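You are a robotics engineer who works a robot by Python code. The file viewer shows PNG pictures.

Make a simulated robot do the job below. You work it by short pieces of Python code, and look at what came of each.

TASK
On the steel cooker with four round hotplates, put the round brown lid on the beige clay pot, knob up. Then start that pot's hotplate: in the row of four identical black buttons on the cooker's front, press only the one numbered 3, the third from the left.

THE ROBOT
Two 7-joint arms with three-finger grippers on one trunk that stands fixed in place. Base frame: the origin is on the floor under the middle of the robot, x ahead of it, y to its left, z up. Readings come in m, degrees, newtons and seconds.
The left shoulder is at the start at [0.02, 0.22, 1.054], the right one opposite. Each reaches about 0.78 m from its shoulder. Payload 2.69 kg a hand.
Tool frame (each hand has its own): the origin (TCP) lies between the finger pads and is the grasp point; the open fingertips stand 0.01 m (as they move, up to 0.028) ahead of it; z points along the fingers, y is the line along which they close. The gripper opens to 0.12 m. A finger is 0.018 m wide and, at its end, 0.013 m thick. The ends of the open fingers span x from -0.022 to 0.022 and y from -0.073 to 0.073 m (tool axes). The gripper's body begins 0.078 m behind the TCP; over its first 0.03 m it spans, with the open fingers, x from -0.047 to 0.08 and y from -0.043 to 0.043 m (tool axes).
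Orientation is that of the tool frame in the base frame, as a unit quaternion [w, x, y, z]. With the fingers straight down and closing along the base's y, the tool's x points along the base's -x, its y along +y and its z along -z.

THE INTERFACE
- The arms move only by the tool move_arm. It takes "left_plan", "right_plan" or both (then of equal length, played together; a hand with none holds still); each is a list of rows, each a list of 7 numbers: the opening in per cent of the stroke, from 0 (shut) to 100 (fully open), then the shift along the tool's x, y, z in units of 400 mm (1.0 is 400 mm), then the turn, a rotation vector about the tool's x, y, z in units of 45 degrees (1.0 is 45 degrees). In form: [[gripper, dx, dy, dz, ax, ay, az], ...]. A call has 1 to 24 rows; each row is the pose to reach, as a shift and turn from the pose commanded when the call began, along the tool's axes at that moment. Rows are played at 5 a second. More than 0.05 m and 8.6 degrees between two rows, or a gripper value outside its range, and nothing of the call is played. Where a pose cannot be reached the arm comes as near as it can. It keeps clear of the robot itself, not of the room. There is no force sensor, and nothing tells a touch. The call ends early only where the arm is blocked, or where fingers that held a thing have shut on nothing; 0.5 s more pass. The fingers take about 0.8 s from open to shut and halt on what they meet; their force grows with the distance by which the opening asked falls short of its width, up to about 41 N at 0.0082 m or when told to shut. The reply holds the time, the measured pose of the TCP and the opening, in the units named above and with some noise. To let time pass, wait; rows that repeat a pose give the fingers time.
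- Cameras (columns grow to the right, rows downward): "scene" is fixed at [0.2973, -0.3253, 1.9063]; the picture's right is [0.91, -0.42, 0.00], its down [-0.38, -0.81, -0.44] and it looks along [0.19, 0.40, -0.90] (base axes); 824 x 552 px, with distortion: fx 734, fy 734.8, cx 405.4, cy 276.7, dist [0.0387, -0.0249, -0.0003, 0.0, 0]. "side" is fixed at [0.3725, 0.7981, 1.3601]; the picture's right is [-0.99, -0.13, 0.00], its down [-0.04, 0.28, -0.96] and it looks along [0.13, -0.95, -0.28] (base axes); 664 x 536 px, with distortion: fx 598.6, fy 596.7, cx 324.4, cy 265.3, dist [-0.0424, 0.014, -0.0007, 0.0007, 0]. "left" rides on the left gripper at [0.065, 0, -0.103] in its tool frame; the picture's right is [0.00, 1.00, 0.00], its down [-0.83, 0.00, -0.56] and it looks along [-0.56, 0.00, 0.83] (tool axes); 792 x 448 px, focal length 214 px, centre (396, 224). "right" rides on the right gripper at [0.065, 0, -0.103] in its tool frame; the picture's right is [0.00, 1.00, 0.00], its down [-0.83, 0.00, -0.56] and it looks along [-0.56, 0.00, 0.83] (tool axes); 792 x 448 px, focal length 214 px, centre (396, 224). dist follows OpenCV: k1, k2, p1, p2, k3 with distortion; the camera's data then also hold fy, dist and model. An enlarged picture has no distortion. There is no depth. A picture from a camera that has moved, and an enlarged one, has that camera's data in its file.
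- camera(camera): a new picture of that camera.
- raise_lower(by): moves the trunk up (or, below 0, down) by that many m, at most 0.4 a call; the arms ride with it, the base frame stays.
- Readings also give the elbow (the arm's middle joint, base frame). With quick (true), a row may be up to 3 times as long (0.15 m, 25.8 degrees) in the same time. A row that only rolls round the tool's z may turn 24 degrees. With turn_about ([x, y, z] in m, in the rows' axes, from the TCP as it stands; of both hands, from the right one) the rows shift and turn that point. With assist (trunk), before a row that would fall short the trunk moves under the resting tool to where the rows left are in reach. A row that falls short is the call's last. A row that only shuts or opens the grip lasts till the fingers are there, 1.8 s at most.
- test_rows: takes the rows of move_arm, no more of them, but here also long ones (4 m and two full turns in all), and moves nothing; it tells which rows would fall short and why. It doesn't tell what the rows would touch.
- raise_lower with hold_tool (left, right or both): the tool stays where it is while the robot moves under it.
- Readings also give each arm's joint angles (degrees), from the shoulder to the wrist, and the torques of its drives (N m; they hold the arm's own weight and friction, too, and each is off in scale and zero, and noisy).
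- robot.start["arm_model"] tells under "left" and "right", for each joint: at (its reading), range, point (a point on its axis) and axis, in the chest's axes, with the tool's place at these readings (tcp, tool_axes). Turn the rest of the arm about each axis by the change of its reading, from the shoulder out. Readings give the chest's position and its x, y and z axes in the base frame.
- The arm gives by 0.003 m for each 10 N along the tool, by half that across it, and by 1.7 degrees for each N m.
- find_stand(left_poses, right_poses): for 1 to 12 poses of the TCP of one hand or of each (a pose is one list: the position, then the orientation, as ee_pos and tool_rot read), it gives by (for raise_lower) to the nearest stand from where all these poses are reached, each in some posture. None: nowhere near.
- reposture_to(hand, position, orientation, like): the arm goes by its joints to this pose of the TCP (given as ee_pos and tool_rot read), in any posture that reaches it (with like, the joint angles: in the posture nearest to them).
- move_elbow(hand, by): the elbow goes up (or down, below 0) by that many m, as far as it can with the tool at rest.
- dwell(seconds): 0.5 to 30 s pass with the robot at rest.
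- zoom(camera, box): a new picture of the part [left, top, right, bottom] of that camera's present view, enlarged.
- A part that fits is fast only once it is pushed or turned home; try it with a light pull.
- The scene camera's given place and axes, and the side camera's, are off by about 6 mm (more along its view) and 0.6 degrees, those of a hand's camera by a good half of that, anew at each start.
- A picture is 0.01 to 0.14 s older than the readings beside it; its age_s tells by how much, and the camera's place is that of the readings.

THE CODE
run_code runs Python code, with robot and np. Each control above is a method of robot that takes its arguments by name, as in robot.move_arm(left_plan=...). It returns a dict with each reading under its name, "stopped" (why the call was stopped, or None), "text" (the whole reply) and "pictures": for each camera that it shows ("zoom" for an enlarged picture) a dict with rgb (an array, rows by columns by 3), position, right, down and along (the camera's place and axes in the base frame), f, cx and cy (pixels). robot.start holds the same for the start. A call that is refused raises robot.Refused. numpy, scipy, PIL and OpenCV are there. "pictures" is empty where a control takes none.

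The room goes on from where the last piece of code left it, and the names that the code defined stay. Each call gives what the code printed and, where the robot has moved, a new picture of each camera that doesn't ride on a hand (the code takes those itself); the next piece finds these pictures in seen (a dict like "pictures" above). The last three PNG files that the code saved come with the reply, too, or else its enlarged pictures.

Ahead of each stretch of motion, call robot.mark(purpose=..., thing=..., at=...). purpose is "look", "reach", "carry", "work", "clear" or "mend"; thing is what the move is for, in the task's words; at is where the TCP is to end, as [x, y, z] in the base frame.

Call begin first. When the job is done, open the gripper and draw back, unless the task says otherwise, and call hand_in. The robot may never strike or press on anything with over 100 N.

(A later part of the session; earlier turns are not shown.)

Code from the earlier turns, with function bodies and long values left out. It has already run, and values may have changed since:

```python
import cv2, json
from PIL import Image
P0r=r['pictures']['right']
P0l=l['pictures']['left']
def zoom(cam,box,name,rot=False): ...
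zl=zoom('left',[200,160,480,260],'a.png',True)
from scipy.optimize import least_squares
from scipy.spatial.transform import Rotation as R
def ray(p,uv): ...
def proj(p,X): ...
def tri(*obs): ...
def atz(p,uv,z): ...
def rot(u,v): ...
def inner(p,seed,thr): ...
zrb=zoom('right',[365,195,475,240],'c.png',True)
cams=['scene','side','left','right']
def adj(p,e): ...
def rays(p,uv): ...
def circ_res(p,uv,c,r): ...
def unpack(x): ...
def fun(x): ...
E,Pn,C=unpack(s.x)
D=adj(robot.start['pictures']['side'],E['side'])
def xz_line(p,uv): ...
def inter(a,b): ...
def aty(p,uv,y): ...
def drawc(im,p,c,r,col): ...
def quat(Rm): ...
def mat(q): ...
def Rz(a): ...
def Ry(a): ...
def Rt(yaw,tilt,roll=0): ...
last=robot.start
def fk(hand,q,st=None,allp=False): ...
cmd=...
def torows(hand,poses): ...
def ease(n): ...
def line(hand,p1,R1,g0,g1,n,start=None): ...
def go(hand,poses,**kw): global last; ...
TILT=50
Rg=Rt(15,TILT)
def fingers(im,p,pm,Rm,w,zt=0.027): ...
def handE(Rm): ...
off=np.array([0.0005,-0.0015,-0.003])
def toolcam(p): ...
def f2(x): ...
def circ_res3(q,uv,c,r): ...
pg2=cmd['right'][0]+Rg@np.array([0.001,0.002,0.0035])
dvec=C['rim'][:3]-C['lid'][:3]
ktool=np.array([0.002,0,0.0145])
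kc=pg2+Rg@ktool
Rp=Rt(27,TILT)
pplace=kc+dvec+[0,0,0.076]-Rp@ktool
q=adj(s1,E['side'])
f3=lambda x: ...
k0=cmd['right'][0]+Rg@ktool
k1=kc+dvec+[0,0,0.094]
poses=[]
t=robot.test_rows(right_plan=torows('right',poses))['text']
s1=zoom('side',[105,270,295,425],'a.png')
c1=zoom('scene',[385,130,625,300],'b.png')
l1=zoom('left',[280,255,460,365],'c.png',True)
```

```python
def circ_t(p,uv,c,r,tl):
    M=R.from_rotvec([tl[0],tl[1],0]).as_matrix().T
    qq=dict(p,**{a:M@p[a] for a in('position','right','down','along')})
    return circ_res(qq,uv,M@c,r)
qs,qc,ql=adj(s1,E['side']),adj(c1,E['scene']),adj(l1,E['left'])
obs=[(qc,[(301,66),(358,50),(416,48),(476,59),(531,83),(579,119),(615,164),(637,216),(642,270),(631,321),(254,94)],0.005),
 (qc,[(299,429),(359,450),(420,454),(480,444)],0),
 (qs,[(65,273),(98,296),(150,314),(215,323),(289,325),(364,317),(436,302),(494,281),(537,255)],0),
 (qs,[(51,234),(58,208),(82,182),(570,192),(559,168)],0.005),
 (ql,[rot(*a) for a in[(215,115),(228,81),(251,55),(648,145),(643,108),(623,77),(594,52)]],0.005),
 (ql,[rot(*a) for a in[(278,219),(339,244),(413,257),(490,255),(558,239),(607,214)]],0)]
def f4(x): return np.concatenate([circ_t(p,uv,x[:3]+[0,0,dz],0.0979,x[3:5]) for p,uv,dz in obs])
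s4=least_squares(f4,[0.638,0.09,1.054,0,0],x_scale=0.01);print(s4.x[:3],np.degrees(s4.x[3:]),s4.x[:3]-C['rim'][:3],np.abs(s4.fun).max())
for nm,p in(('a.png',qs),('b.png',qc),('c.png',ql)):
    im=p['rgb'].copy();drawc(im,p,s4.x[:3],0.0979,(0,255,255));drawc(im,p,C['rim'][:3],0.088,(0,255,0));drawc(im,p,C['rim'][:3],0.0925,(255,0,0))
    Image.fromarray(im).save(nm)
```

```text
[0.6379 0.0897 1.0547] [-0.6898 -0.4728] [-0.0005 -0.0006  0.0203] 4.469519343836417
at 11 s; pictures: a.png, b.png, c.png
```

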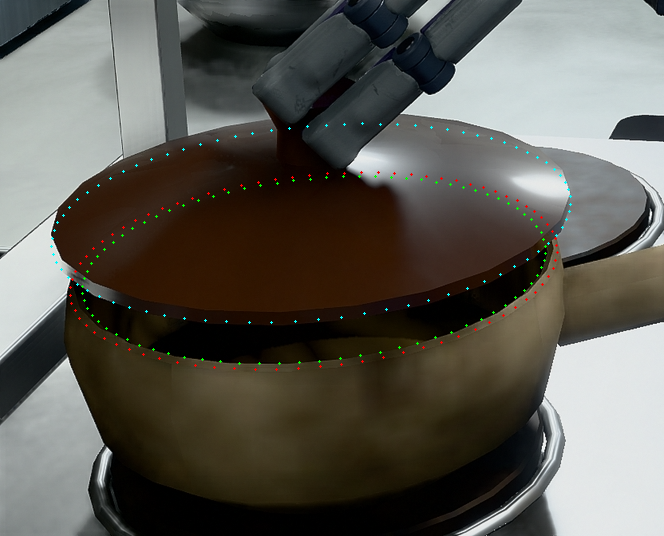

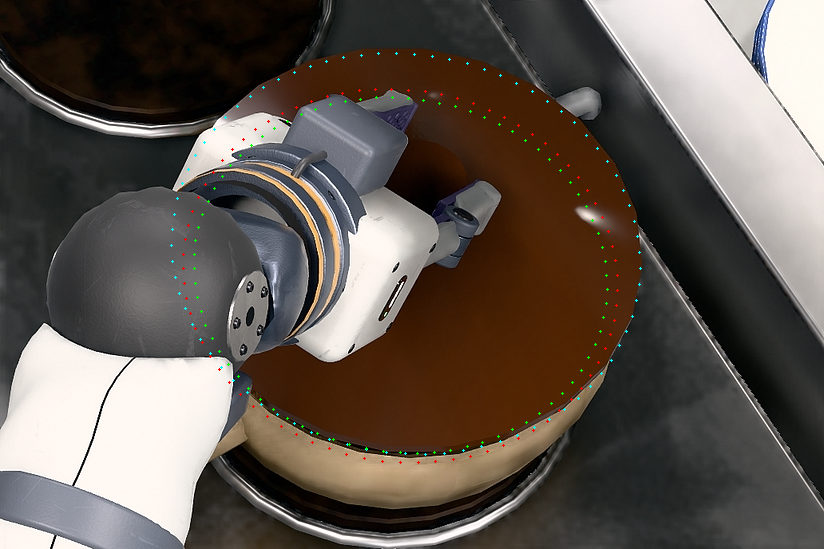

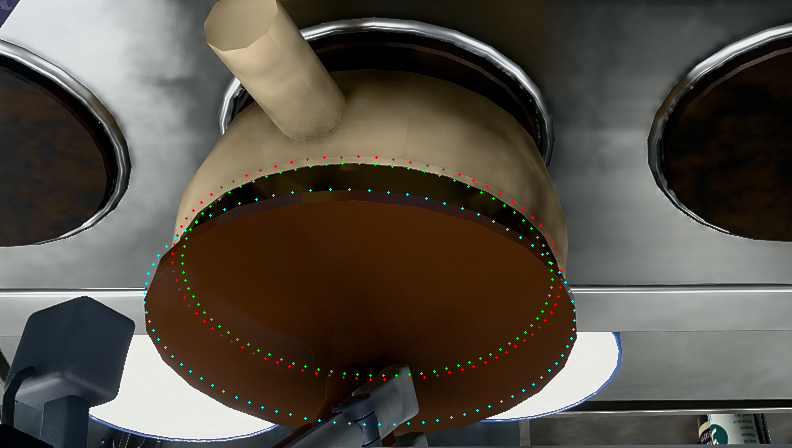

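```python
pp=cmd['right'][0]+[0.0005,0.0006,-0.0215]
robot.mark(purpose='carry',thing='round brown lid onto the beige clay pot',at=list(map(float,pp)))
p0=cmd['right'][0]
r=go('right',[(0,p0+(pp-p0)*s_,Rp) for s_ in(0.25,0.55,0.78,0.92,1)])
s1=zoom('side',[105,270,295,425],'a.png')
hz=zoom('right',[300,130,500,280],'b.png',True)
l1=zoom('left',[280,255,460,365],'c.png',True)
```

```text
clock: 12.6
left_ee_pos: [0.3073, 0.1537, 1.1724]
left_tool_rot: [0.0, -0.002, 1.0, 0.0]
left_gripper_width: 0.12
left_joint angles: [167.9, 30.1, 67.5, 85.8, -37.0, -107.9, 53.2]
left_joint torques: [7.09, -1.19, 2.82, -3.22, -0.2, -0.09, 0.1]
left_elbow: [0.1451, 0.3446, 1.2865]
right_ee_pos: [0.6298, 0.085, 1.0914]
right_tool_rot: [0.411, -0.209, 0.882, 0.101]
right_gripper_width: 0.0364
right_joint angles: [130.6, -5.0, 74.9, 43.0, -78.5, -51.6, 25.6]
right_joint torques: [17.11, 1.78, 4.62, -1.84, -0.45, 1.21, 0.13]
right_elbow: [0.2794, -0.1673, 1.1822]
right joints allow a turn about the tool's z of: [150.0, -190.0]
trunk travel left (down, up): [-0.416, 0.022]
chest position: [0.0002, 0.0006, 1.0591]
chest axes: [[0.9724, 0.0, -0.2332], [0.0, 1.0, 0.0], [0.2332, 0.0, 0.9724]]
stopped None err [ 0.0016 -0.0013  0.0038] [ 0.3507  0.1144 -0.168 ]
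a.png (536, 664, 3) {'position': array([0.3725, 0.7981, 1.3601]), 'right': array([-0.9913, -0.1316,  0.    ]), 'down': array([-0.0375,  0.2824, -0.9585]), 'along': array([ 0.1262, -0.9502, -0.2849]), 'f': 2043.7, 'cx': 760.2, 'cy': -16.1, 'age_s': 0.058}
b.png (448, 792, 3) {'position': array([0.5209, 0.0295, 1.1091]), 'right': array([-0.4535,  0.8912,  0.0031]), 'down': array([0.0954, 0.0452, 0.9944]), 'along': array([ 0.8861,  0.4513, -0.1056]), 'f': 638.3, 'cx': 384.1, 'cy': 280.7, 'age_s': 0.057}
c.png (448, 792, 3) {'position': array([0.2413, 0.155 , 1.2766]), 'right': array([0.0027, 1.    , 0.0005]), 'down': array([ 0.8295, -0.0025,  0.5585]), 'along': array([ 0.5585, -0.0011, -0.8296]), 'f': 870.4, 'cx': 501.9, 'cy': -126.3, 'age_s': 0.039}
at 13 s; pictures: scene, side, a.png, b.png, c.png
```

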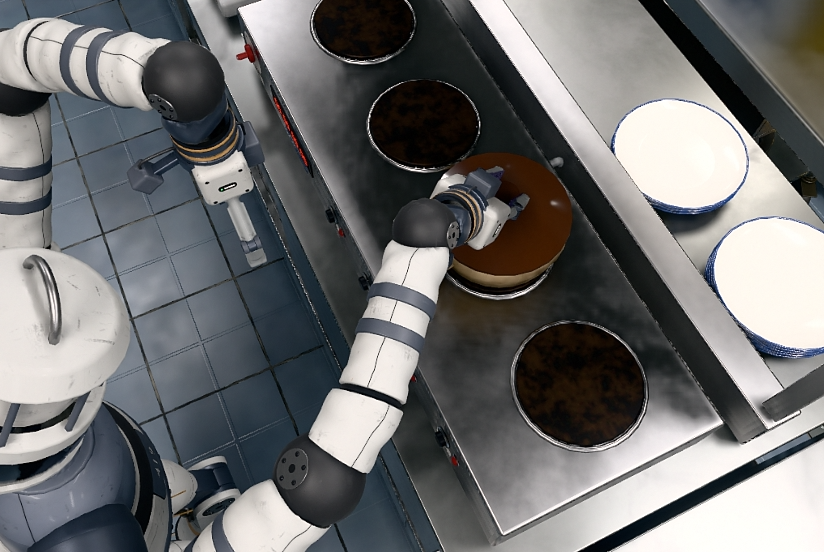

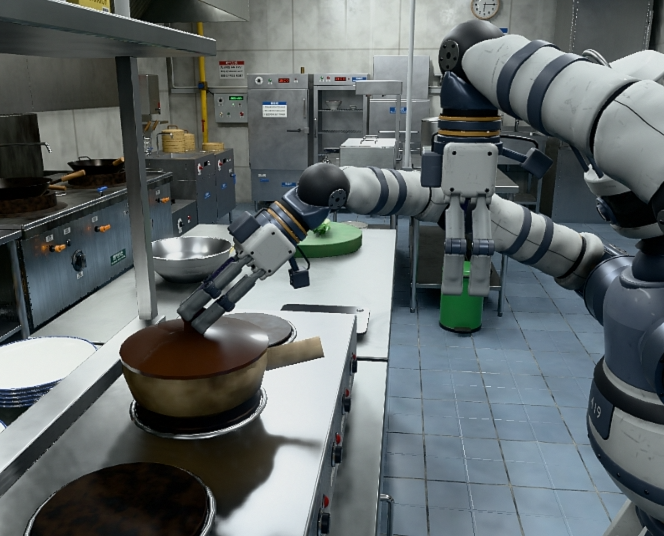

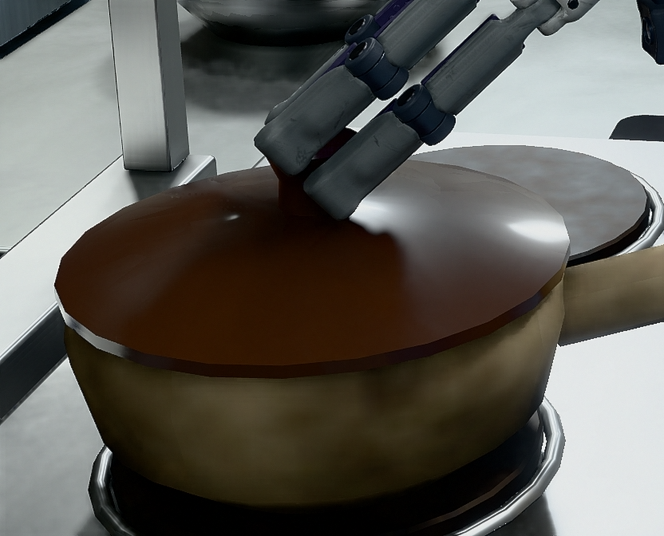

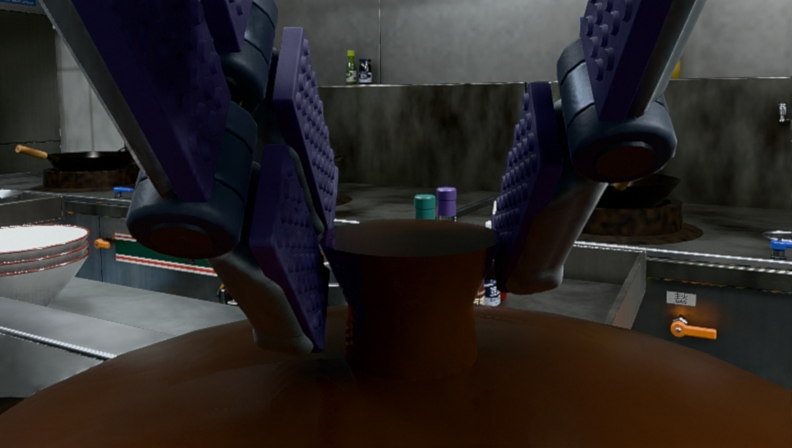

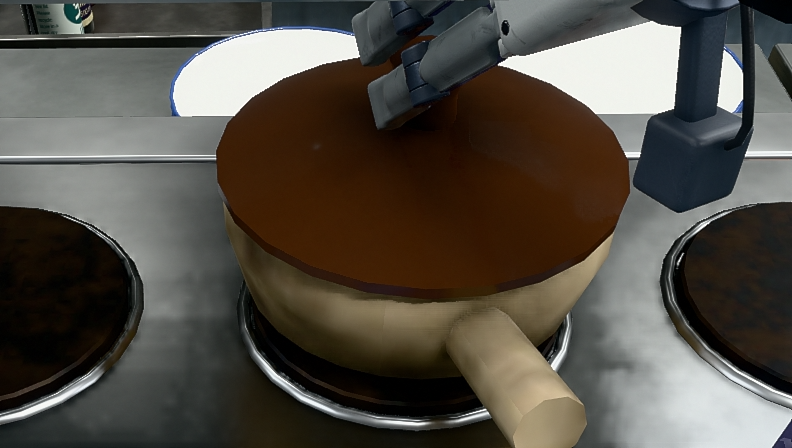

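```python
print('counter corner',tri((D,(387,361)),(adj(P0r,E['right']),(313,179)),(adj(P0l,E['left']),(171,164))))
print('edge',inter(xz_line(D,(383,450)),xz_line(adj(zl,E['left']),rot(400,352))))
o,d=ray(adj(zrb,E['right']),rot(200,320));print('cooker bottom',o+d*(0.450-o[0])/d[0])
b3=Pn['b3']+off
Rb=Rt(0,50)
tip=np.array([-0.0215,0.0055,0.0255])
def bez(P,s):
    P=[np.array(p,float) for p in P]
    while len(P)>1:P=[a+(b-a)*s for a,b in zip(P[:-1],P[1:])]
    return P[0]
pb=b3-Rb@tip;preb=pb+[-0.025,0,0.003]
print(b3,pb)
p0=cmd['right'][0]+[0,0,-0.0008]
ctrl=[p0,p0-0.09*Rp[:,2],[0.40,-0.05,1.13],[0.36,-0.02,1.03],preb]
ss=np.linspace(0,1,400);PP=np.array([bez(ctrl,s_) for s_ in ss]);L=np.r_[0,np.cumsum(np.linalg.norm(np.diff(PP,axis=0),axis=1))]
path=[]
for e in ease(16):
    p=bez(ctrl,np.interp(e*L[-1],L,ss));g=55*np.clip((0.75-e)/0.5,0,1)
    path.append((g,p,Rt(27*(1-np.clip((e-0.1)/0.9,0,1)),50)));print(round(g),p)
print(robot.test_rows(right_plan=torows('right',path+[(0,pb+[0.008,0,0],Rb)]))['text'])
sb=zoom('side',[300,340,410,480],'a.png')
```

```text
counter corner (array([ 0.3888, -0.3245,  0.8277]), [0.0035, 0.0011, 0.0033])
edge [0.3872 0.831 ]
cooker bottom [0.45   0.0067 0.839 ]
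[ 0.4382 -0.0016  0.907 ] [ 0.4049 -0.0071  0.9069]
55 [0.6172 0.0805 1.0955]
55 [0.6019 0.0722 1.1039]
55 [0.5827 0.0616 1.1109]
55 [0.5599 0.0492 1.1155]
53 [0.534  0.0355 1.117 ]
45 [0.5059 0.0214 1.1145]
36 [0.4766 0.0079 1.1071]
28 [ 0.4477 -0.004   1.094 ]
19 [ 0.4214 -0.0127  1.0745]
10 [ 0.4005 -0.0175  1.0494]
2 [ 0.3864 -0.0184  1.0212]
0 [ 0.3788 -0.0167  0.993 ]
0 [ 0.376  -0.014   0.9669]
0 [ 0.3761 -0.0111  0.944 ]
0 [ 0.3777 -0.0088  0.925 ]
0 [ 0.3799 -0.0071  0.9099]
every row is in reach
a.png (536, 664, 3) {'position': array([0.3725, 0.7981, 1.3601]), 'right': array([-0.9913, -0.1316,  0.    ]), 'down': array([-0.0375,  0.2824, -0.9585]), 'along': array([ 0.1262, -0.9502, -0.2849]), 'f': 2264.1, 'cx': 215.6, 'cy': -283.8, 'age_s': 0.058}
at 13 s; pictures: scene, side, a.png
```

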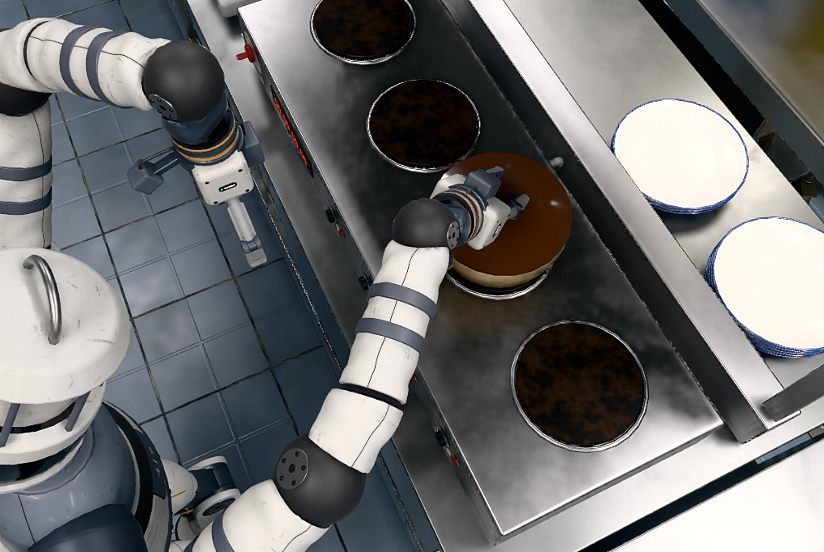

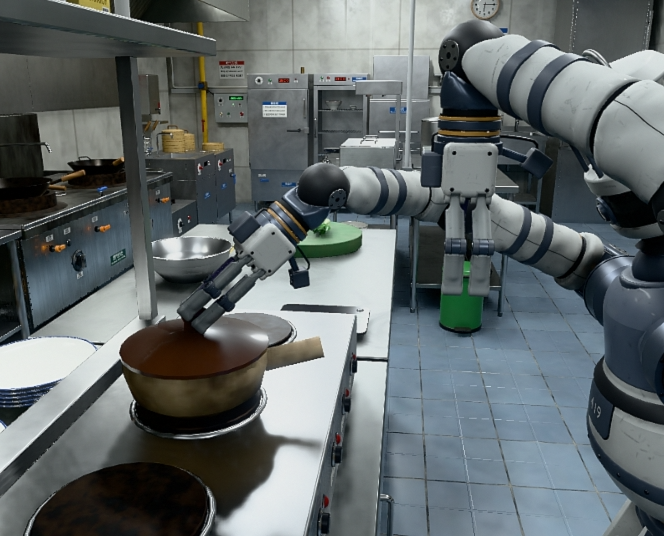

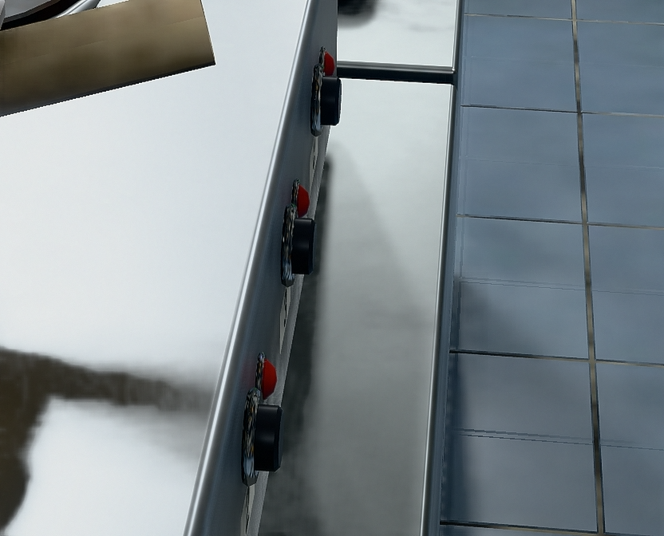

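```python
def along(e):
    return bez(ctrl,np.interp(e*L[-1],L,ss)),Rt(27*(1-np.clip((e-0.1)/0.9,0,1)),50)
E1=0.33
poses=[(0,p0,Rp),(55,p0,Rp)]+[(55,*along(e*E1)) for e in ease(6)]
robot.mark(purpose='clear',thing='round brown lid',at=list(map(float,poses[-1][1])))
r=go('right',poses)
s1=zoom('side',[105,270,295,425],'a.png')
c1=zoom('scene',[385,130,625,300],'b.png')
hz=zoom('right',[230,20,560,230],'c.png',True)
```

```text
clock: 15.0
left_ee_pos: [0.3073, 0.1539, 1.1722]
left_tool_rot: [0.0, -0.002, 1.0, -0.001]
left_gripper_width: 0.12
left_joint angles: [167.7, 30.1, 67.4, 85.9, -37.0, -107.8, 53.1]
left_joint torques: [7.87, -1.26, 2.95, -3.26, -0.22, -0.13, 0.1]
left_elbow: [0.1451, 0.3446, 1.2865]
right_ee_pos: [0.5112, 0.0222, 1.1185]
right_tool_rot: [0.418, -0.157, 0.892, 0.075]
right_gripper_width: 0.0666
right_joint angles: [148.8, 16.4, 71.7, 91.6, -89.1, -56.0, 61.2]
right_joint torques: [13.1, 0.66, 6.53, -3.73, -0.75, 0.54, 0.1]
right_elbow: [0.2266, -0.2751, 1.2542]
right joints allow a turn about the tool's z of: [110.0, -230.0]
trunk travel left (down, up): [-0.416, 0.022]
chest position: [-0.0002, 0.0011, 1.0602]
chest axes: [[0.9731, 0.0, -0.2304], [0.0, 1.0, -0.0001], [0.2304, 0.0001, 0.9731]]
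stopped None err [ 0.0009 -0.0014  0.0033] [ 0.2202 -0.1775 -0.0672]
a.png (536, 664, 3) {'position': array([0.3725, 0.7981, 1.3601]), 'right': array([-0.9913, -0.1316,  0.    ]), 'down': array([-0.0375,  0.2824, -0.9585]), 'along': array([ 0.1262, -0.9502, -0.2849]), 'f': 2043.7, 'cx': 760.2, 'cy': -16.1, 'age_s': 0.097}
b.png (549, 824, 3) {'position': array([ 0.2973, -0.3253,  1.9063]), 'right': array([ 0.9053, -0.4247,  0.    ]), 'down': array([-0.3814, -0.813 , -0.44  ]), 'along': array([ 0.1868,  0.3983, -0.898 ]), 'f': 2378.4, 'cx': 90.4, 'cy': 473.9, 'age_s': 0.114}
c.png (448, 792, 3) {'position': array([ 0.3973, -0.0199,  1.1351]), 'right': array([-0.3476,  0.9376, -0.0007]), 'down': array([0.0978, 0.037 , 0.9945]), 'along': array([ 0.9326,  0.3455, -0.1045]), 'f': 455.9, 'cx': 398.1, 'cy': 435.2, 'age_s': 0.029}
at 15 s; pictures: scene, side, a.png, b.png, c.png
```

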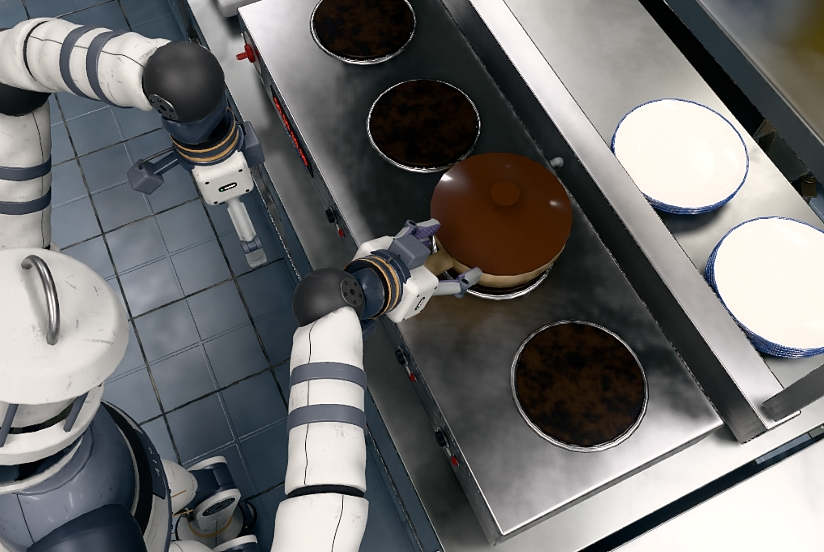

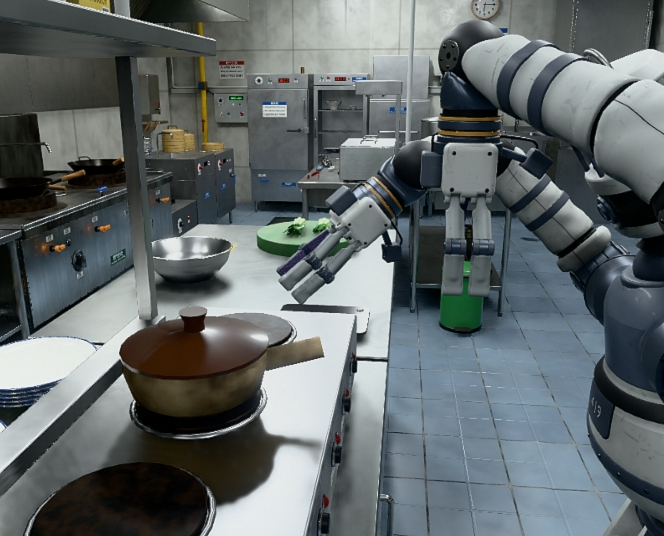

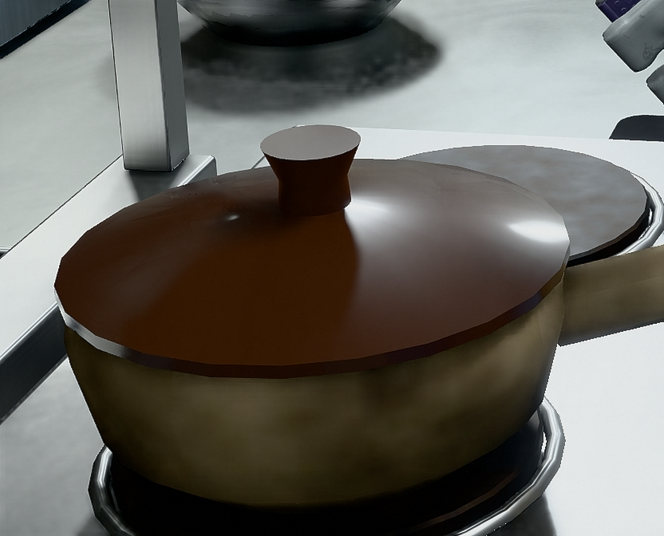

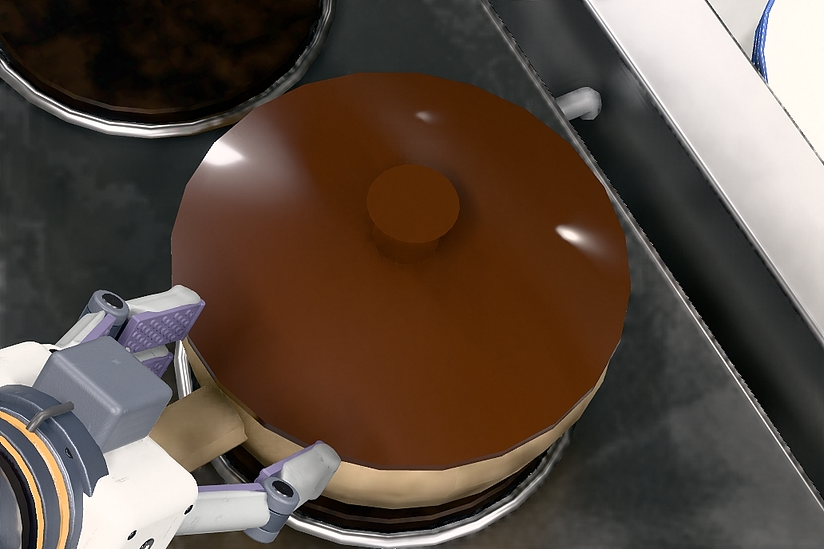

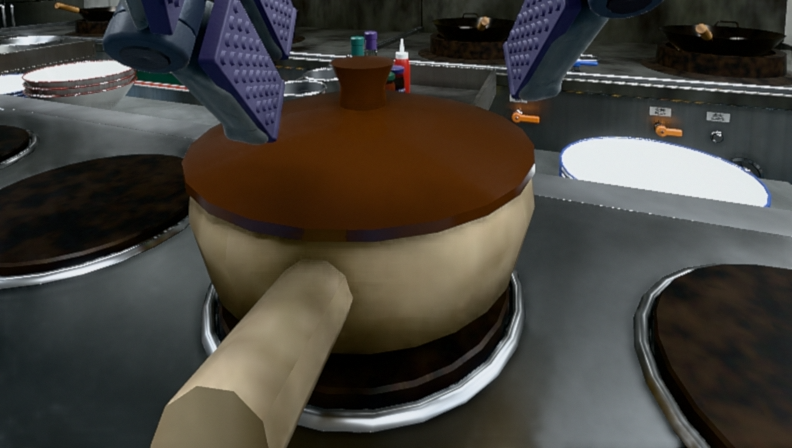

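```python
print('knob now',tri((adj(c1,E['scene']),(413,203)),(adj(s1,E['side']),(310,142))),C['rim'])
dd=np.array([0.001,-0.0014,0.003])
cmd['right']=(cmd['right'][0]+dd,cmd['right'][1])
poses=[]
for e in ease(11):
    p,Rm=along(E1+(1-E1)*e);poses.append((55*np.clip(1-e/0.6,0,1),p+dd*(1-e),Rm))
t=robot.test_rows(right_plan=torows('right',poses))['text'];print(t);assert 'every row' in t
robot.mark(purpose='reach',thing='black button numbered 3',at=list(map(float,pb)))
r=go('right',poses)
sb=zoom('side',[300,340,420,460],'a.png')
lb=zoom('left',[250,160,400,250],'b.png',True)
hz=zoom('right',[270,110,520,280],'c.png',True)
```

```text
knob now (array([0.6384, 0.0914, 1.0839]), [0.0002, 0.0002]) [0.6384 0.0903 1.0344 0.088 ]
every row is in reach
clock: 17.7
left_ee_pos: [0.3072, 0.1537, 1.1725]
left_tool_rot: [0.0, -0.001, 1.0, 0.0]
left_gripper_width: 0.12
left_joint angles: [167.9, 30.1, 67.5, 85.9, -37.0, -107.9, 53.2]
left_joint torques: [7.12, -0.41, 2.81, -3.5, -0.16, -0.1, 0.06]
left_elbow: [0.1477, 0.3425, 1.2894]
right_ee_pos: [0.3798, -0.0075, 0.9105]
right_tool_rot: [0.423, 0.004, 0.906, 0.002]
right_gripper_width: 0.0002
right_joint angles: [142.4, 2.4, 61.0, 130.6, -118.4, -76.1, 135.1]
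right_joint torques: [10.91, 2.31, 5.11, -1.71, -0.7, -0.65, 0.04]
right_elbow: [0.257, -0.2079, 1.2273]
right joints allow a turn about the tool's z of: [70.0, -150.0]
trunk travel left (down, up): [-0.416, 0.022]
chest position: [0.0003, 0.001, 1.0597]
chest axes: [[0.9726, 0.0, -0.2327], [0.0, 1.0, 0.0], [0.2327, 0.0, 0.9726]]
stopped None err [-0.0001 -0.0004  0.0006] [ 0.4015 -0.0546 -0.3186]
a.png (536, 664, 3) {'position': array([0.3725, 0.7981, 1.3601]), 'right': array([-0.9913, -0.1316,  0.    ]), 'down': array([-0.0375,  0.2824, -0.9585]), 'along': array([ 0.1262, -0.9502, -0.2849]), 'f': 2643.0, 'cx': 173.9, 'cy': -331.3, 'age_s': 0.068}
b.png (448, 792, 3) {'position': array([0.2411, 0.1549, 1.2767]), 'right': array([0.0028, 1.    , 0.0012]), 'down': array([ 0.8292, -0.003 ,  0.559 ]), 'along': array([ 0.559 , -0.0006, -0.8293]), 'f': 1063.8, 'cx': 749.4, 'cy': 318.6, 'age_s': 0.049}
c.png (448, 792, 3) {'position': array([ 0.2585, -0.0058,  0.9276]), 'right': array([0.002 , 1.    , 0.0029]), 'down': array([ 0.107 , -0.0031,  0.9942]), 'along': array([ 0.9942, -0.0016, -0.107 ]), 'f': 563.2, 'cx': 398.6, 'cy': 300.4, 'age_s': 0.033}
at 18 s; pictures: scene, side, a.png, b.png, c.png
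```

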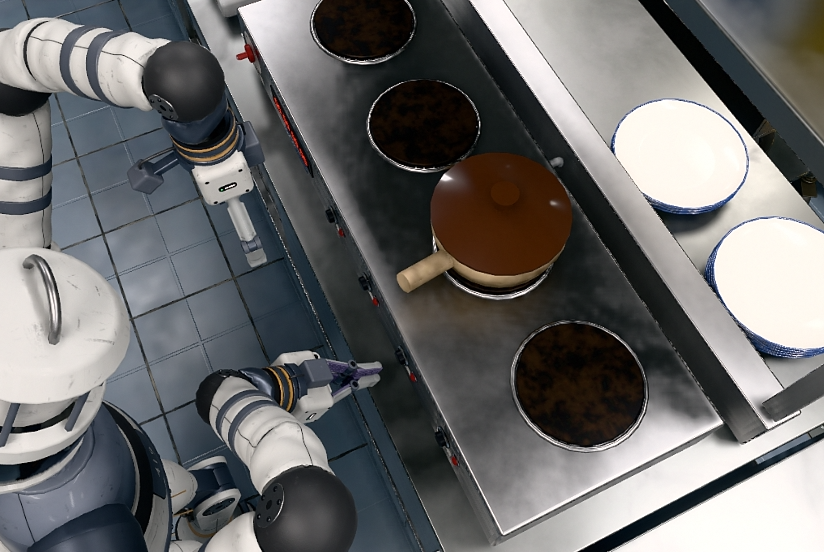

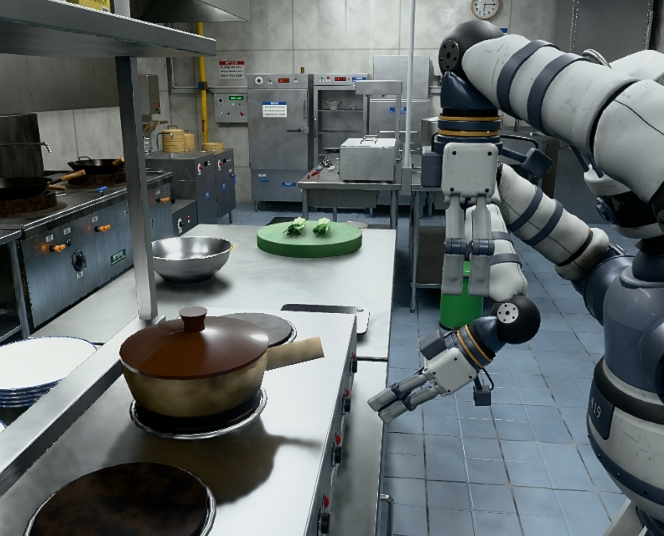

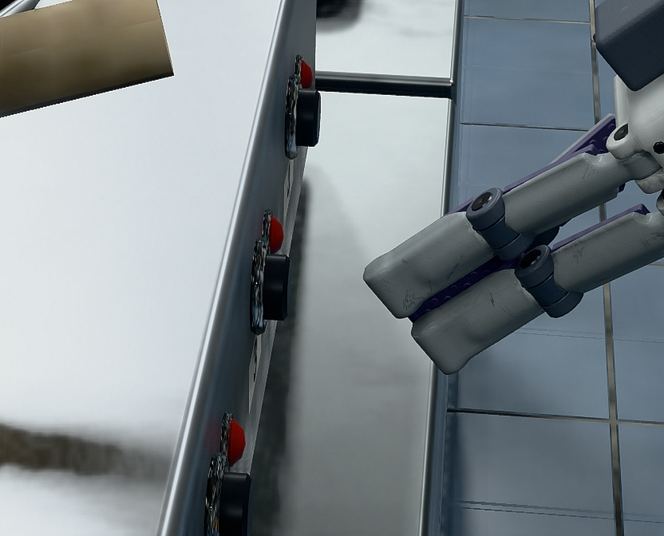

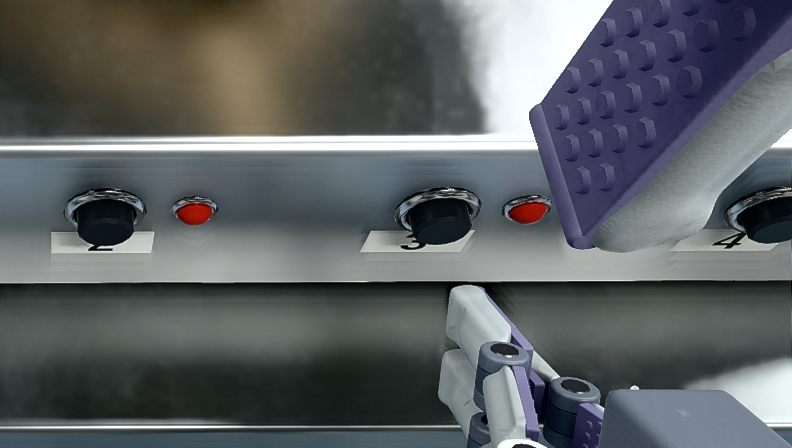

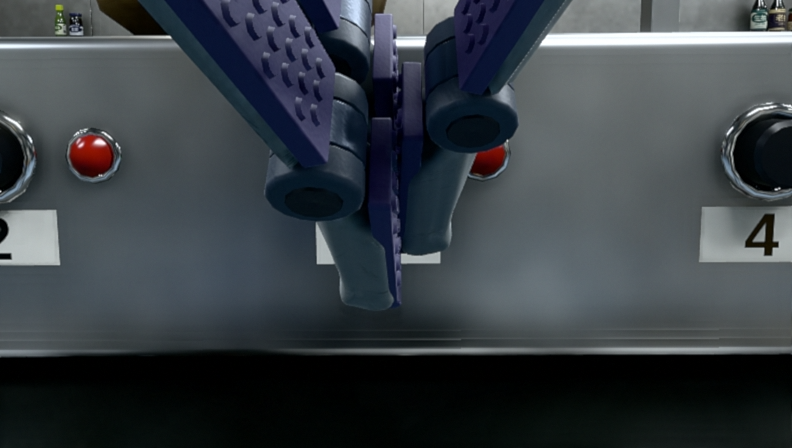

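```python
cb=zoom('scene',[340,325,440,395],'c.png')
qs,ql,qc=adj(sb,E['side']),adj(lb,E['left']),adj(cb,E['scene'])
T=tri((qs,(364,271)),(ql,(468,287)));B=tri((qs,(288,288)),(ql,(443,230)));print(T,B,B[0]-T[0])
print('bezel front',aty(qs,(265,288),B[0][1]))
print('tip by readings',np.array(last['right_ee_pos'])+mat(last['right_tool_rot'])@tip)
im=cb['rgb'].copy()
for X in(T[0],B[0]):cv2.circle(im,tuple(np.round(proj(qc,X)[0]).astype(int)),3,(0,255,0),-1)
Image.fromarray(im).save('c.png')
before={c:robot.camera(camera=c)['pictures'][c] for c in cams}
disp0=zoom('left',[470,170,700,240],'a.png',True)
Image.fromarray(before['right']['rgb'][::-1,::-1]).save('b.png')
```

```text
c.png (549, 824, 3) {'position': array([ 0.2973, -0.3253,  1.9063]), 'right': array([ 0.9053, -0.4247,  0.    ]), 'down': array([-0.3814, -0.813 , -0.44  ]), 'along': array([ 0.1868,  0.3983, -0.898 ]), 'f': 5771.4, 'cx': 532.9, 'cy': -379.2, 'age_s': 0.085}
(array([0.42  , 0.0644, 0.9636]), [0.0145, 0.0145]) (array([0.4332, 0.0419, 0.9319]), [0.0015, 0.0015]) [ 0.0132 -0.0225 -0.0317]
bezel front [0.4418 0.0419 0.9324]
tip by readings [ 0.4132 -0.0022  0.9106]
a.png (448, 792, 3) {'position': array([0.2411, 0.1549, 1.2767]), 'right': array([0.0028, 1.    , 0.0012]), 'down': array([ 0.8292, -0.003 ,  0.559 ]), 'along': array([ 0.559 , -0.0006, -0.8293]), 'f': 735.9, 'cx': -254.8, 'cy': 289.4, 'age_s': 0.049}
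at 18 s; pictures: c.png, a.png, b.png
```

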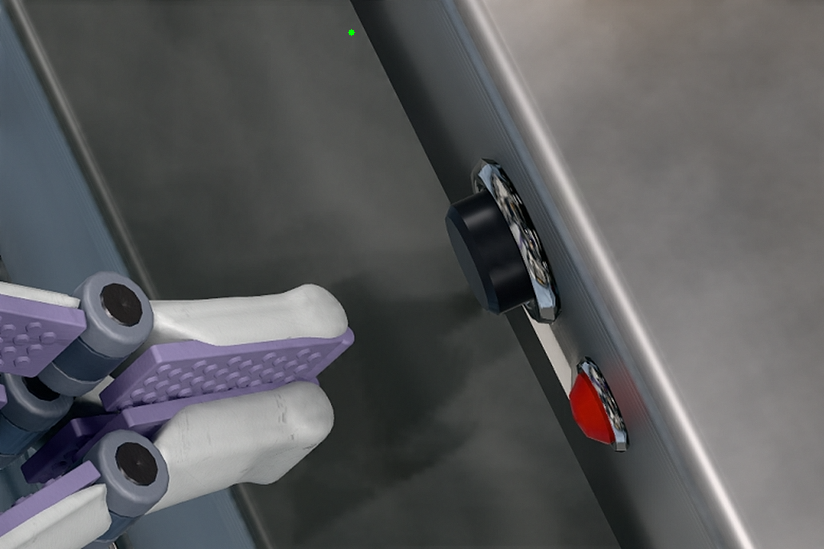

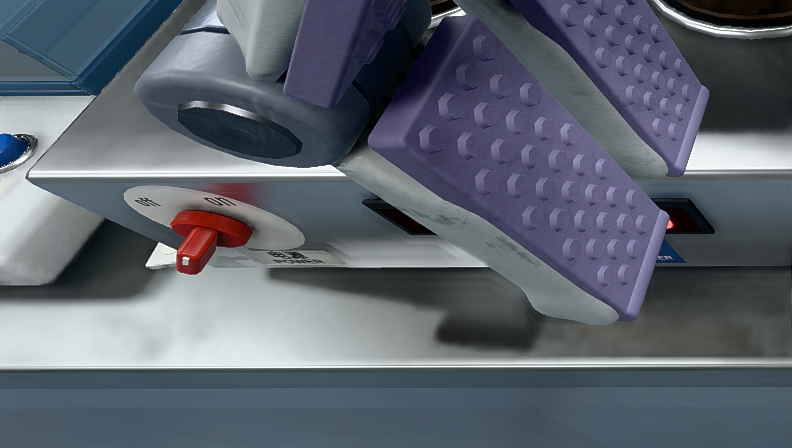

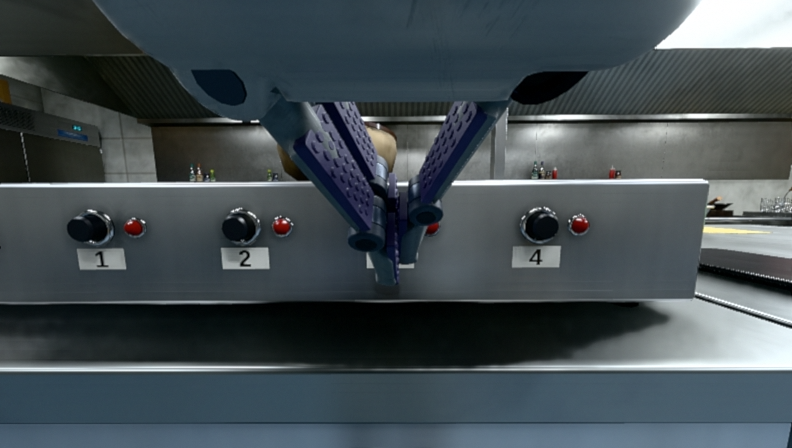

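```python
T=tri((qs,(364,271)),(ql,rot(470,287)),(qc,(340,308)));B=tri((qs,(288,288)),(ql,rot(443,230)),(qc,(466,260)));print(T,B,B[0]-T[0])
print('bezel front',aty(qs,(265,288),B[0][1]))
```

```text
(array([ 0.4114, -0.0014,  0.9169]), [0.0011, 0.0014, 0.0009]) (array([0.4375, 0.0002, 0.9097]), [0.0006, 0.0007, 0.0008]) [ 0.0261  0.0016 -0.0072]
bezel front [0.4457 0.0002 0.9087]
at 18 s; pictures: none, as the robot has not moved
```

```python
p0=cmd['right'][0].copy()
steps=[(0.006,0.0006,-0.002),(0.014,0.0013,-0.0045),(0.021,0.0016,-0.0055),(0.0265,0.0016,-0.0055),(0.030,0.0016,-0.0055),(0.0326,0.0016,-0.0055)]
robot.mark(purpose='work',thing='black button numbered 3',at=list(map(float,p0+steps[-1])))
r=go('right',[(0,p0+s_,Rb) for s_ in steps])
sb2=zoom('side',[300,340,420,460],'a.png')
lb2=zoom('left',[250,160,400,250],'b.png',True)
cb2=zoom('scene',[340,325,440,395],'c.png')
```

```text
clock: 19.1
left_ee_pos: [0.3077, 0.1542, 1.1731]
left_tool_rot: [0.0, -0.001, 1.0, 0.0]
left_gripper_width: 0.12
left_joint angles: [167.8, 30.1, 67.5, 85.9, -37.0, -107.9, 53.2]
left_joint torques: [7.35, -1.05, 2.81, -3.46, -0.19, -0.15, 0.09]
left_elbow: [0.1447, 0.3441, 1.2892]
right_ee_pos: [0.4091, -0.0054, 0.904]
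right_tool_rot: [0.422, 0.003, 0.907, 0.002]
right_gripper_width: 0.0002
right_joint angles: [139.7, 3.8, 58.5, 125.1, -121.0, -72.9, 130.3]
right_joint torques: [12.51, 2.09, 4.67, -3.8, -1.49, -1.02, 0.04]
right_elbow: [0.262, -0.2155, 1.2139]
right joints allow a turn about the tool's z of: [80.0, -150.0]
trunk travel left (down, up): [-0.416, 0.022]
chest position: [-0.0006, 0.0009, 1.0598]
chest axes: [[0.9728, 0.0, -0.2315], [0.0, 1.0, 0.0001], [0.2315, -0.0001, 0.9728]]
stopped None err [-0.0034  0.0001 -0.0004] [ 0.3529  0.0977 -0.2146]
a.png (536, 664, 3) {'position': array([0.3725, 0.7981, 1.3601]), 'right': array([-0.9913, -0.1316,  0.    ]), 'down': array([-0.0375,  0.2824, -0.9585]), 'along': array([ 0.1262, -0.9502, -0.2849]), 'f': 2643.0, 'cx': 173.9, 'cy': -331.3, 'age_s': 0.111}
b.png (448, 792, 3) {'position': array([0.2412, 0.1541, 1.2759]), 'right': array([0.0034, 1.    , 0.0013]), 'down': array([ 0.8306, -0.0036,  0.5568]), 'along': array([ 0.5569, -0.0007, -0.8306]), 'f': 1063.8, 'cx': 749.4, 'cy': 318.6, 'age_s': 0.025}
c.png (549, 824, 3) {'position': array([ 0.2973, -0.3253,  1.9063]), 'right': array([ 0.9053, -0.4247,  0.    ]), 'down': array([-0.3814, -0.813 , -0.44  ]), 'along': array([ 0.1868,  0.3983, -0.898 ]), 'f': 5771.4, 'cx': 532.9, 'cy': -379.2, 'age_s': 0.061}
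at 19 s; pictures: scene, side, a.png, b.png, c.png
```

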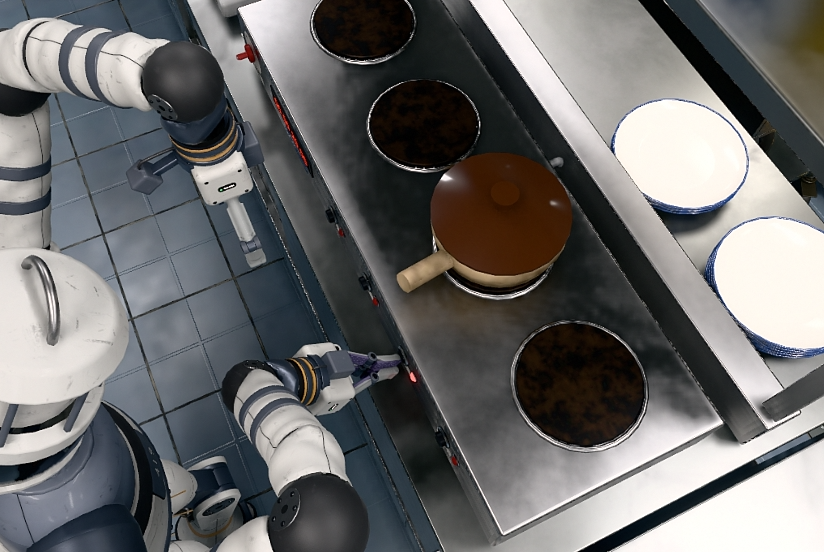

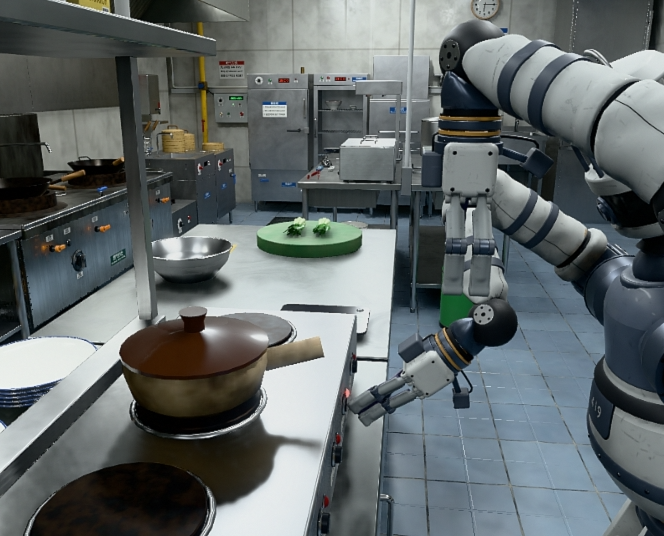

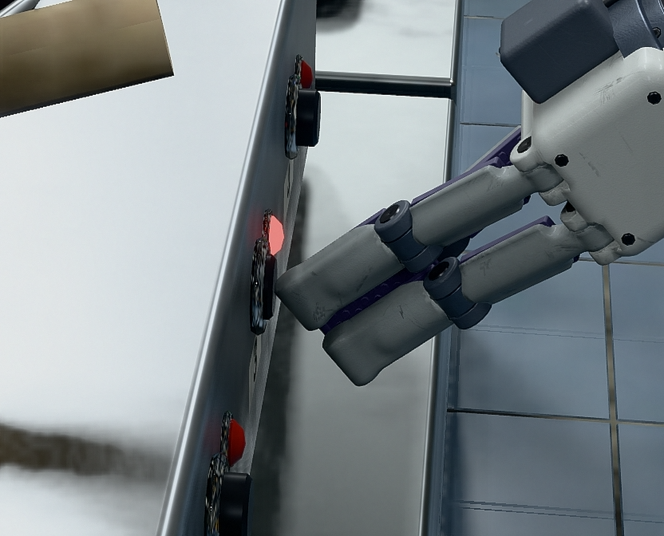

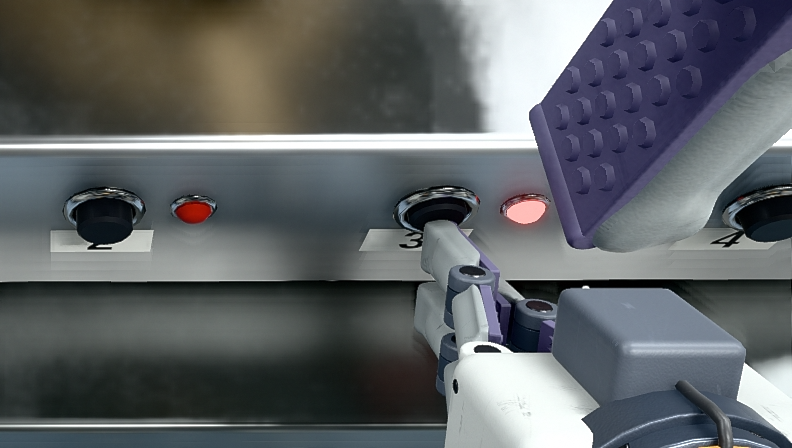

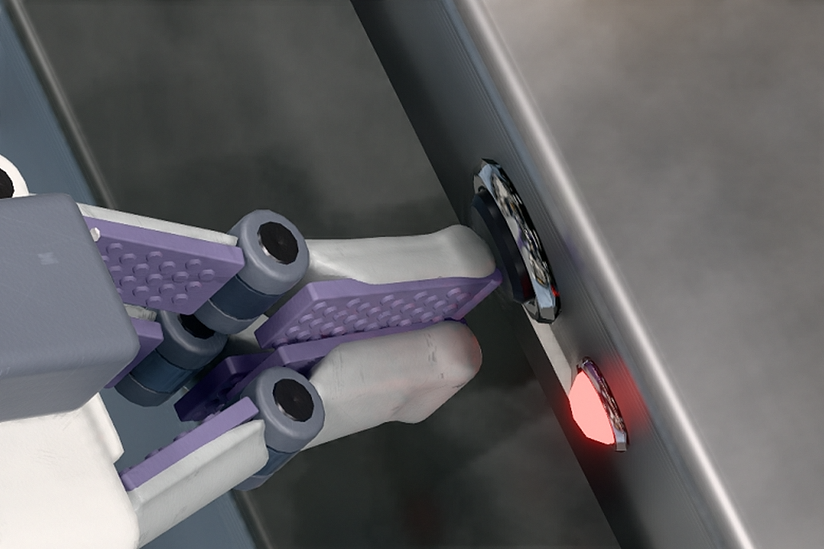

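```python
p0=cmd['right'][0].copy();pe=np.array([0.335,-0.03,0.975])
poses=[]
for e in ease(8):
    poses.append((100*np.clip((e-0.25)/0.6,0,1),bez([p0,p0+[-0.055,0,0],pe],e),Rt(0,50-20*e*e)))
t=robot.test_rows(right_plan=torows('right',poses))['text'];print(t);assert 'every row' in t
robot.mark(purpose='clear',thing='black button numbered 3',at=list(map(float,pe)))
r=go('right',poses)
lb2=zoom('left',[200,160,480,360],'a.png',True)
cb2=zoom('scene',[230,30,680,490],'b.png')
Image.fromarray(robot.camera(camera='right')['pictures']['right']['rgb'][::-1,::-1]).save('c.png')
```

```text
every row is in reach
clock: 21.2
left_ee_pos: [0.3076, 0.1544, 1.1726]
left_tool_rot: [0.0, -0.001, 1.0, 0.0]
left_gripper_width: 0.12
left_joint angles: [167.8, 30.1, 67.5, 85.9, -37.0, -107.9, 53.2]
left_joint torques: [7.69, -1.3, 2.86, -3.37, -0.21, -0.14, 0.09]
left_elbow: [0.1447, 0.3441, 1.2892]
right_ee_pos: [0.3345, -0.0301, 0.9742]
right_tool_rot: [0.26, 0.001, 0.966, -0.001]
right_gripper_width: 0.1199
right_joint angles: [149.0, 18.2, 74.6, 127.1, -84.1, -73.1, 106.1]
right_joint torques: [10.63, 1.1, 5.27, -3.02, -0.68, -0.21, 0.14]
right_elbow: [0.2272, -0.2823, 1.2508]
right joints allow a turn about the tool's z of: [70.0, -270.0]
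trunk travel left (down, up): [-0.416, 0.022]
chest position: [0.0001, 0.0011, 1.0598]
chest axes: [[0.9727, 0.0, -0.2321], [0.0, 1.0, -0.0001], [0.2321, 0.0001, 0.9727]]
stopped None err [-0.0005 -0.0001 -0.0008] [-0.081  -0.1285 -0.1403]
a.png (448, 792, 3) {'position': array([0.2427, 0.1543, 1.2765]), 'right': array([ 0.0036,  1.    , -0.0014]), 'down': array([ 0.8308, -0.0023,  0.5566]), 'along': array([ 0.5566, -0.0032, -0.8308]), 'f': 478.7, 'cx': 521.4, 'cy': 143.4, 'age_s': 0.049}
b.png (549, 824, 3) {'position': array([ 0.2973, -0.3253,  1.9063]), 'right': array([ 0.9053, -0.4247,  0.    ]), 'down': array([-0.3814, -0.813 , -0.44  ]), 'along': array([ 0.1868,  0.3983, -0.898 ]), 'f': 880.8, 'cx': 353.0, 'cy': 294.4, 'age_s': 0.085}
at 21 s; pictures: scene, side, a.png, b.png, c.png
```

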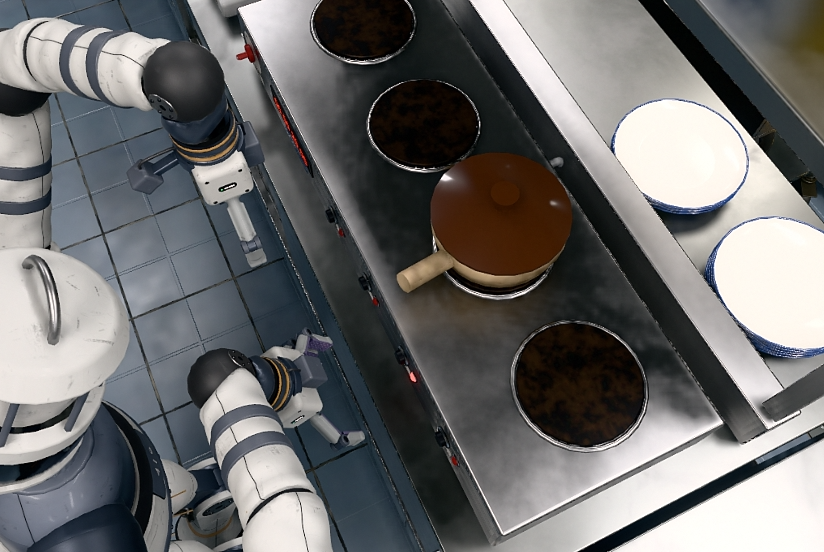

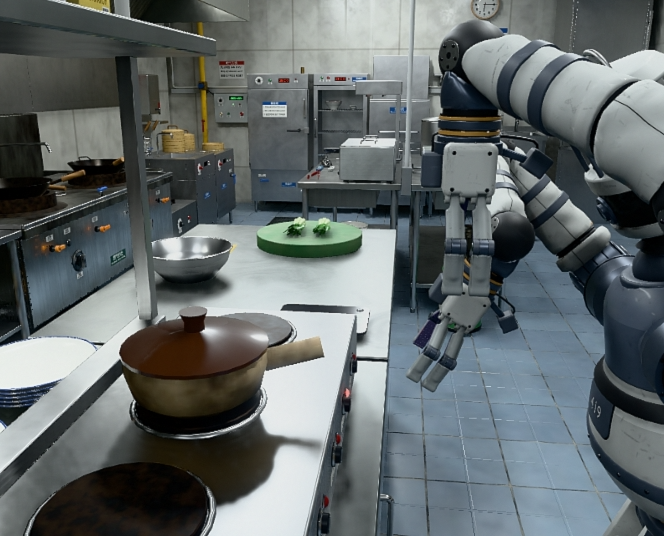

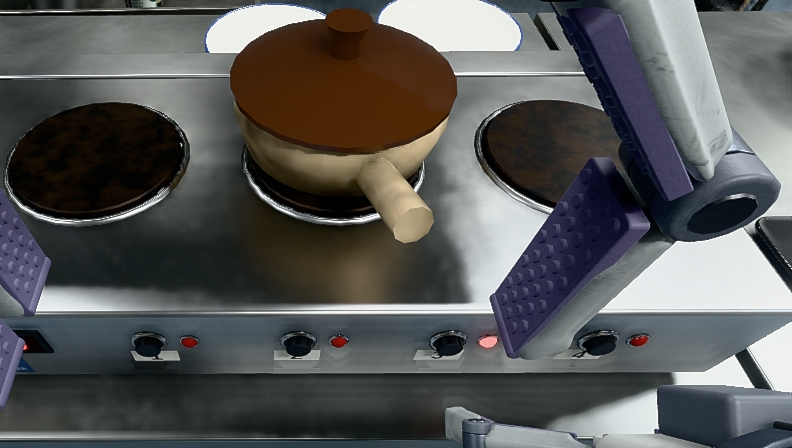

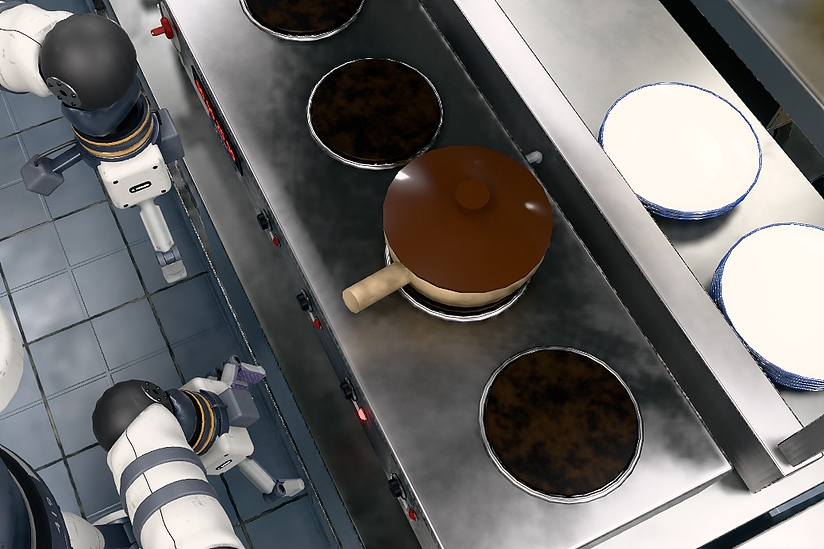

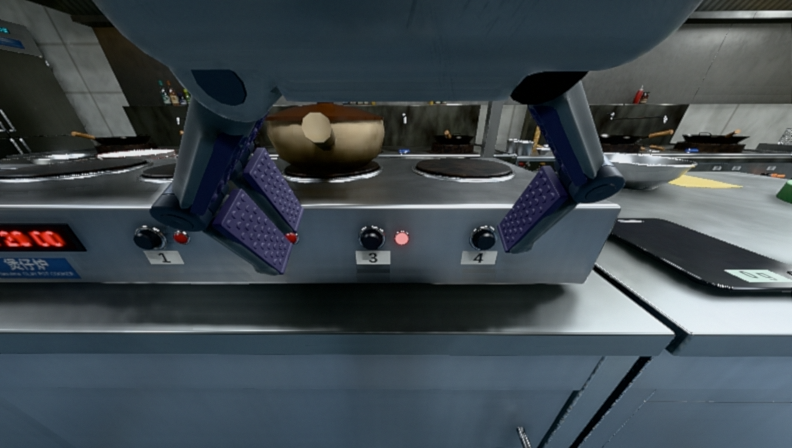

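Request:
hand_in()

```text
Handed in.
```

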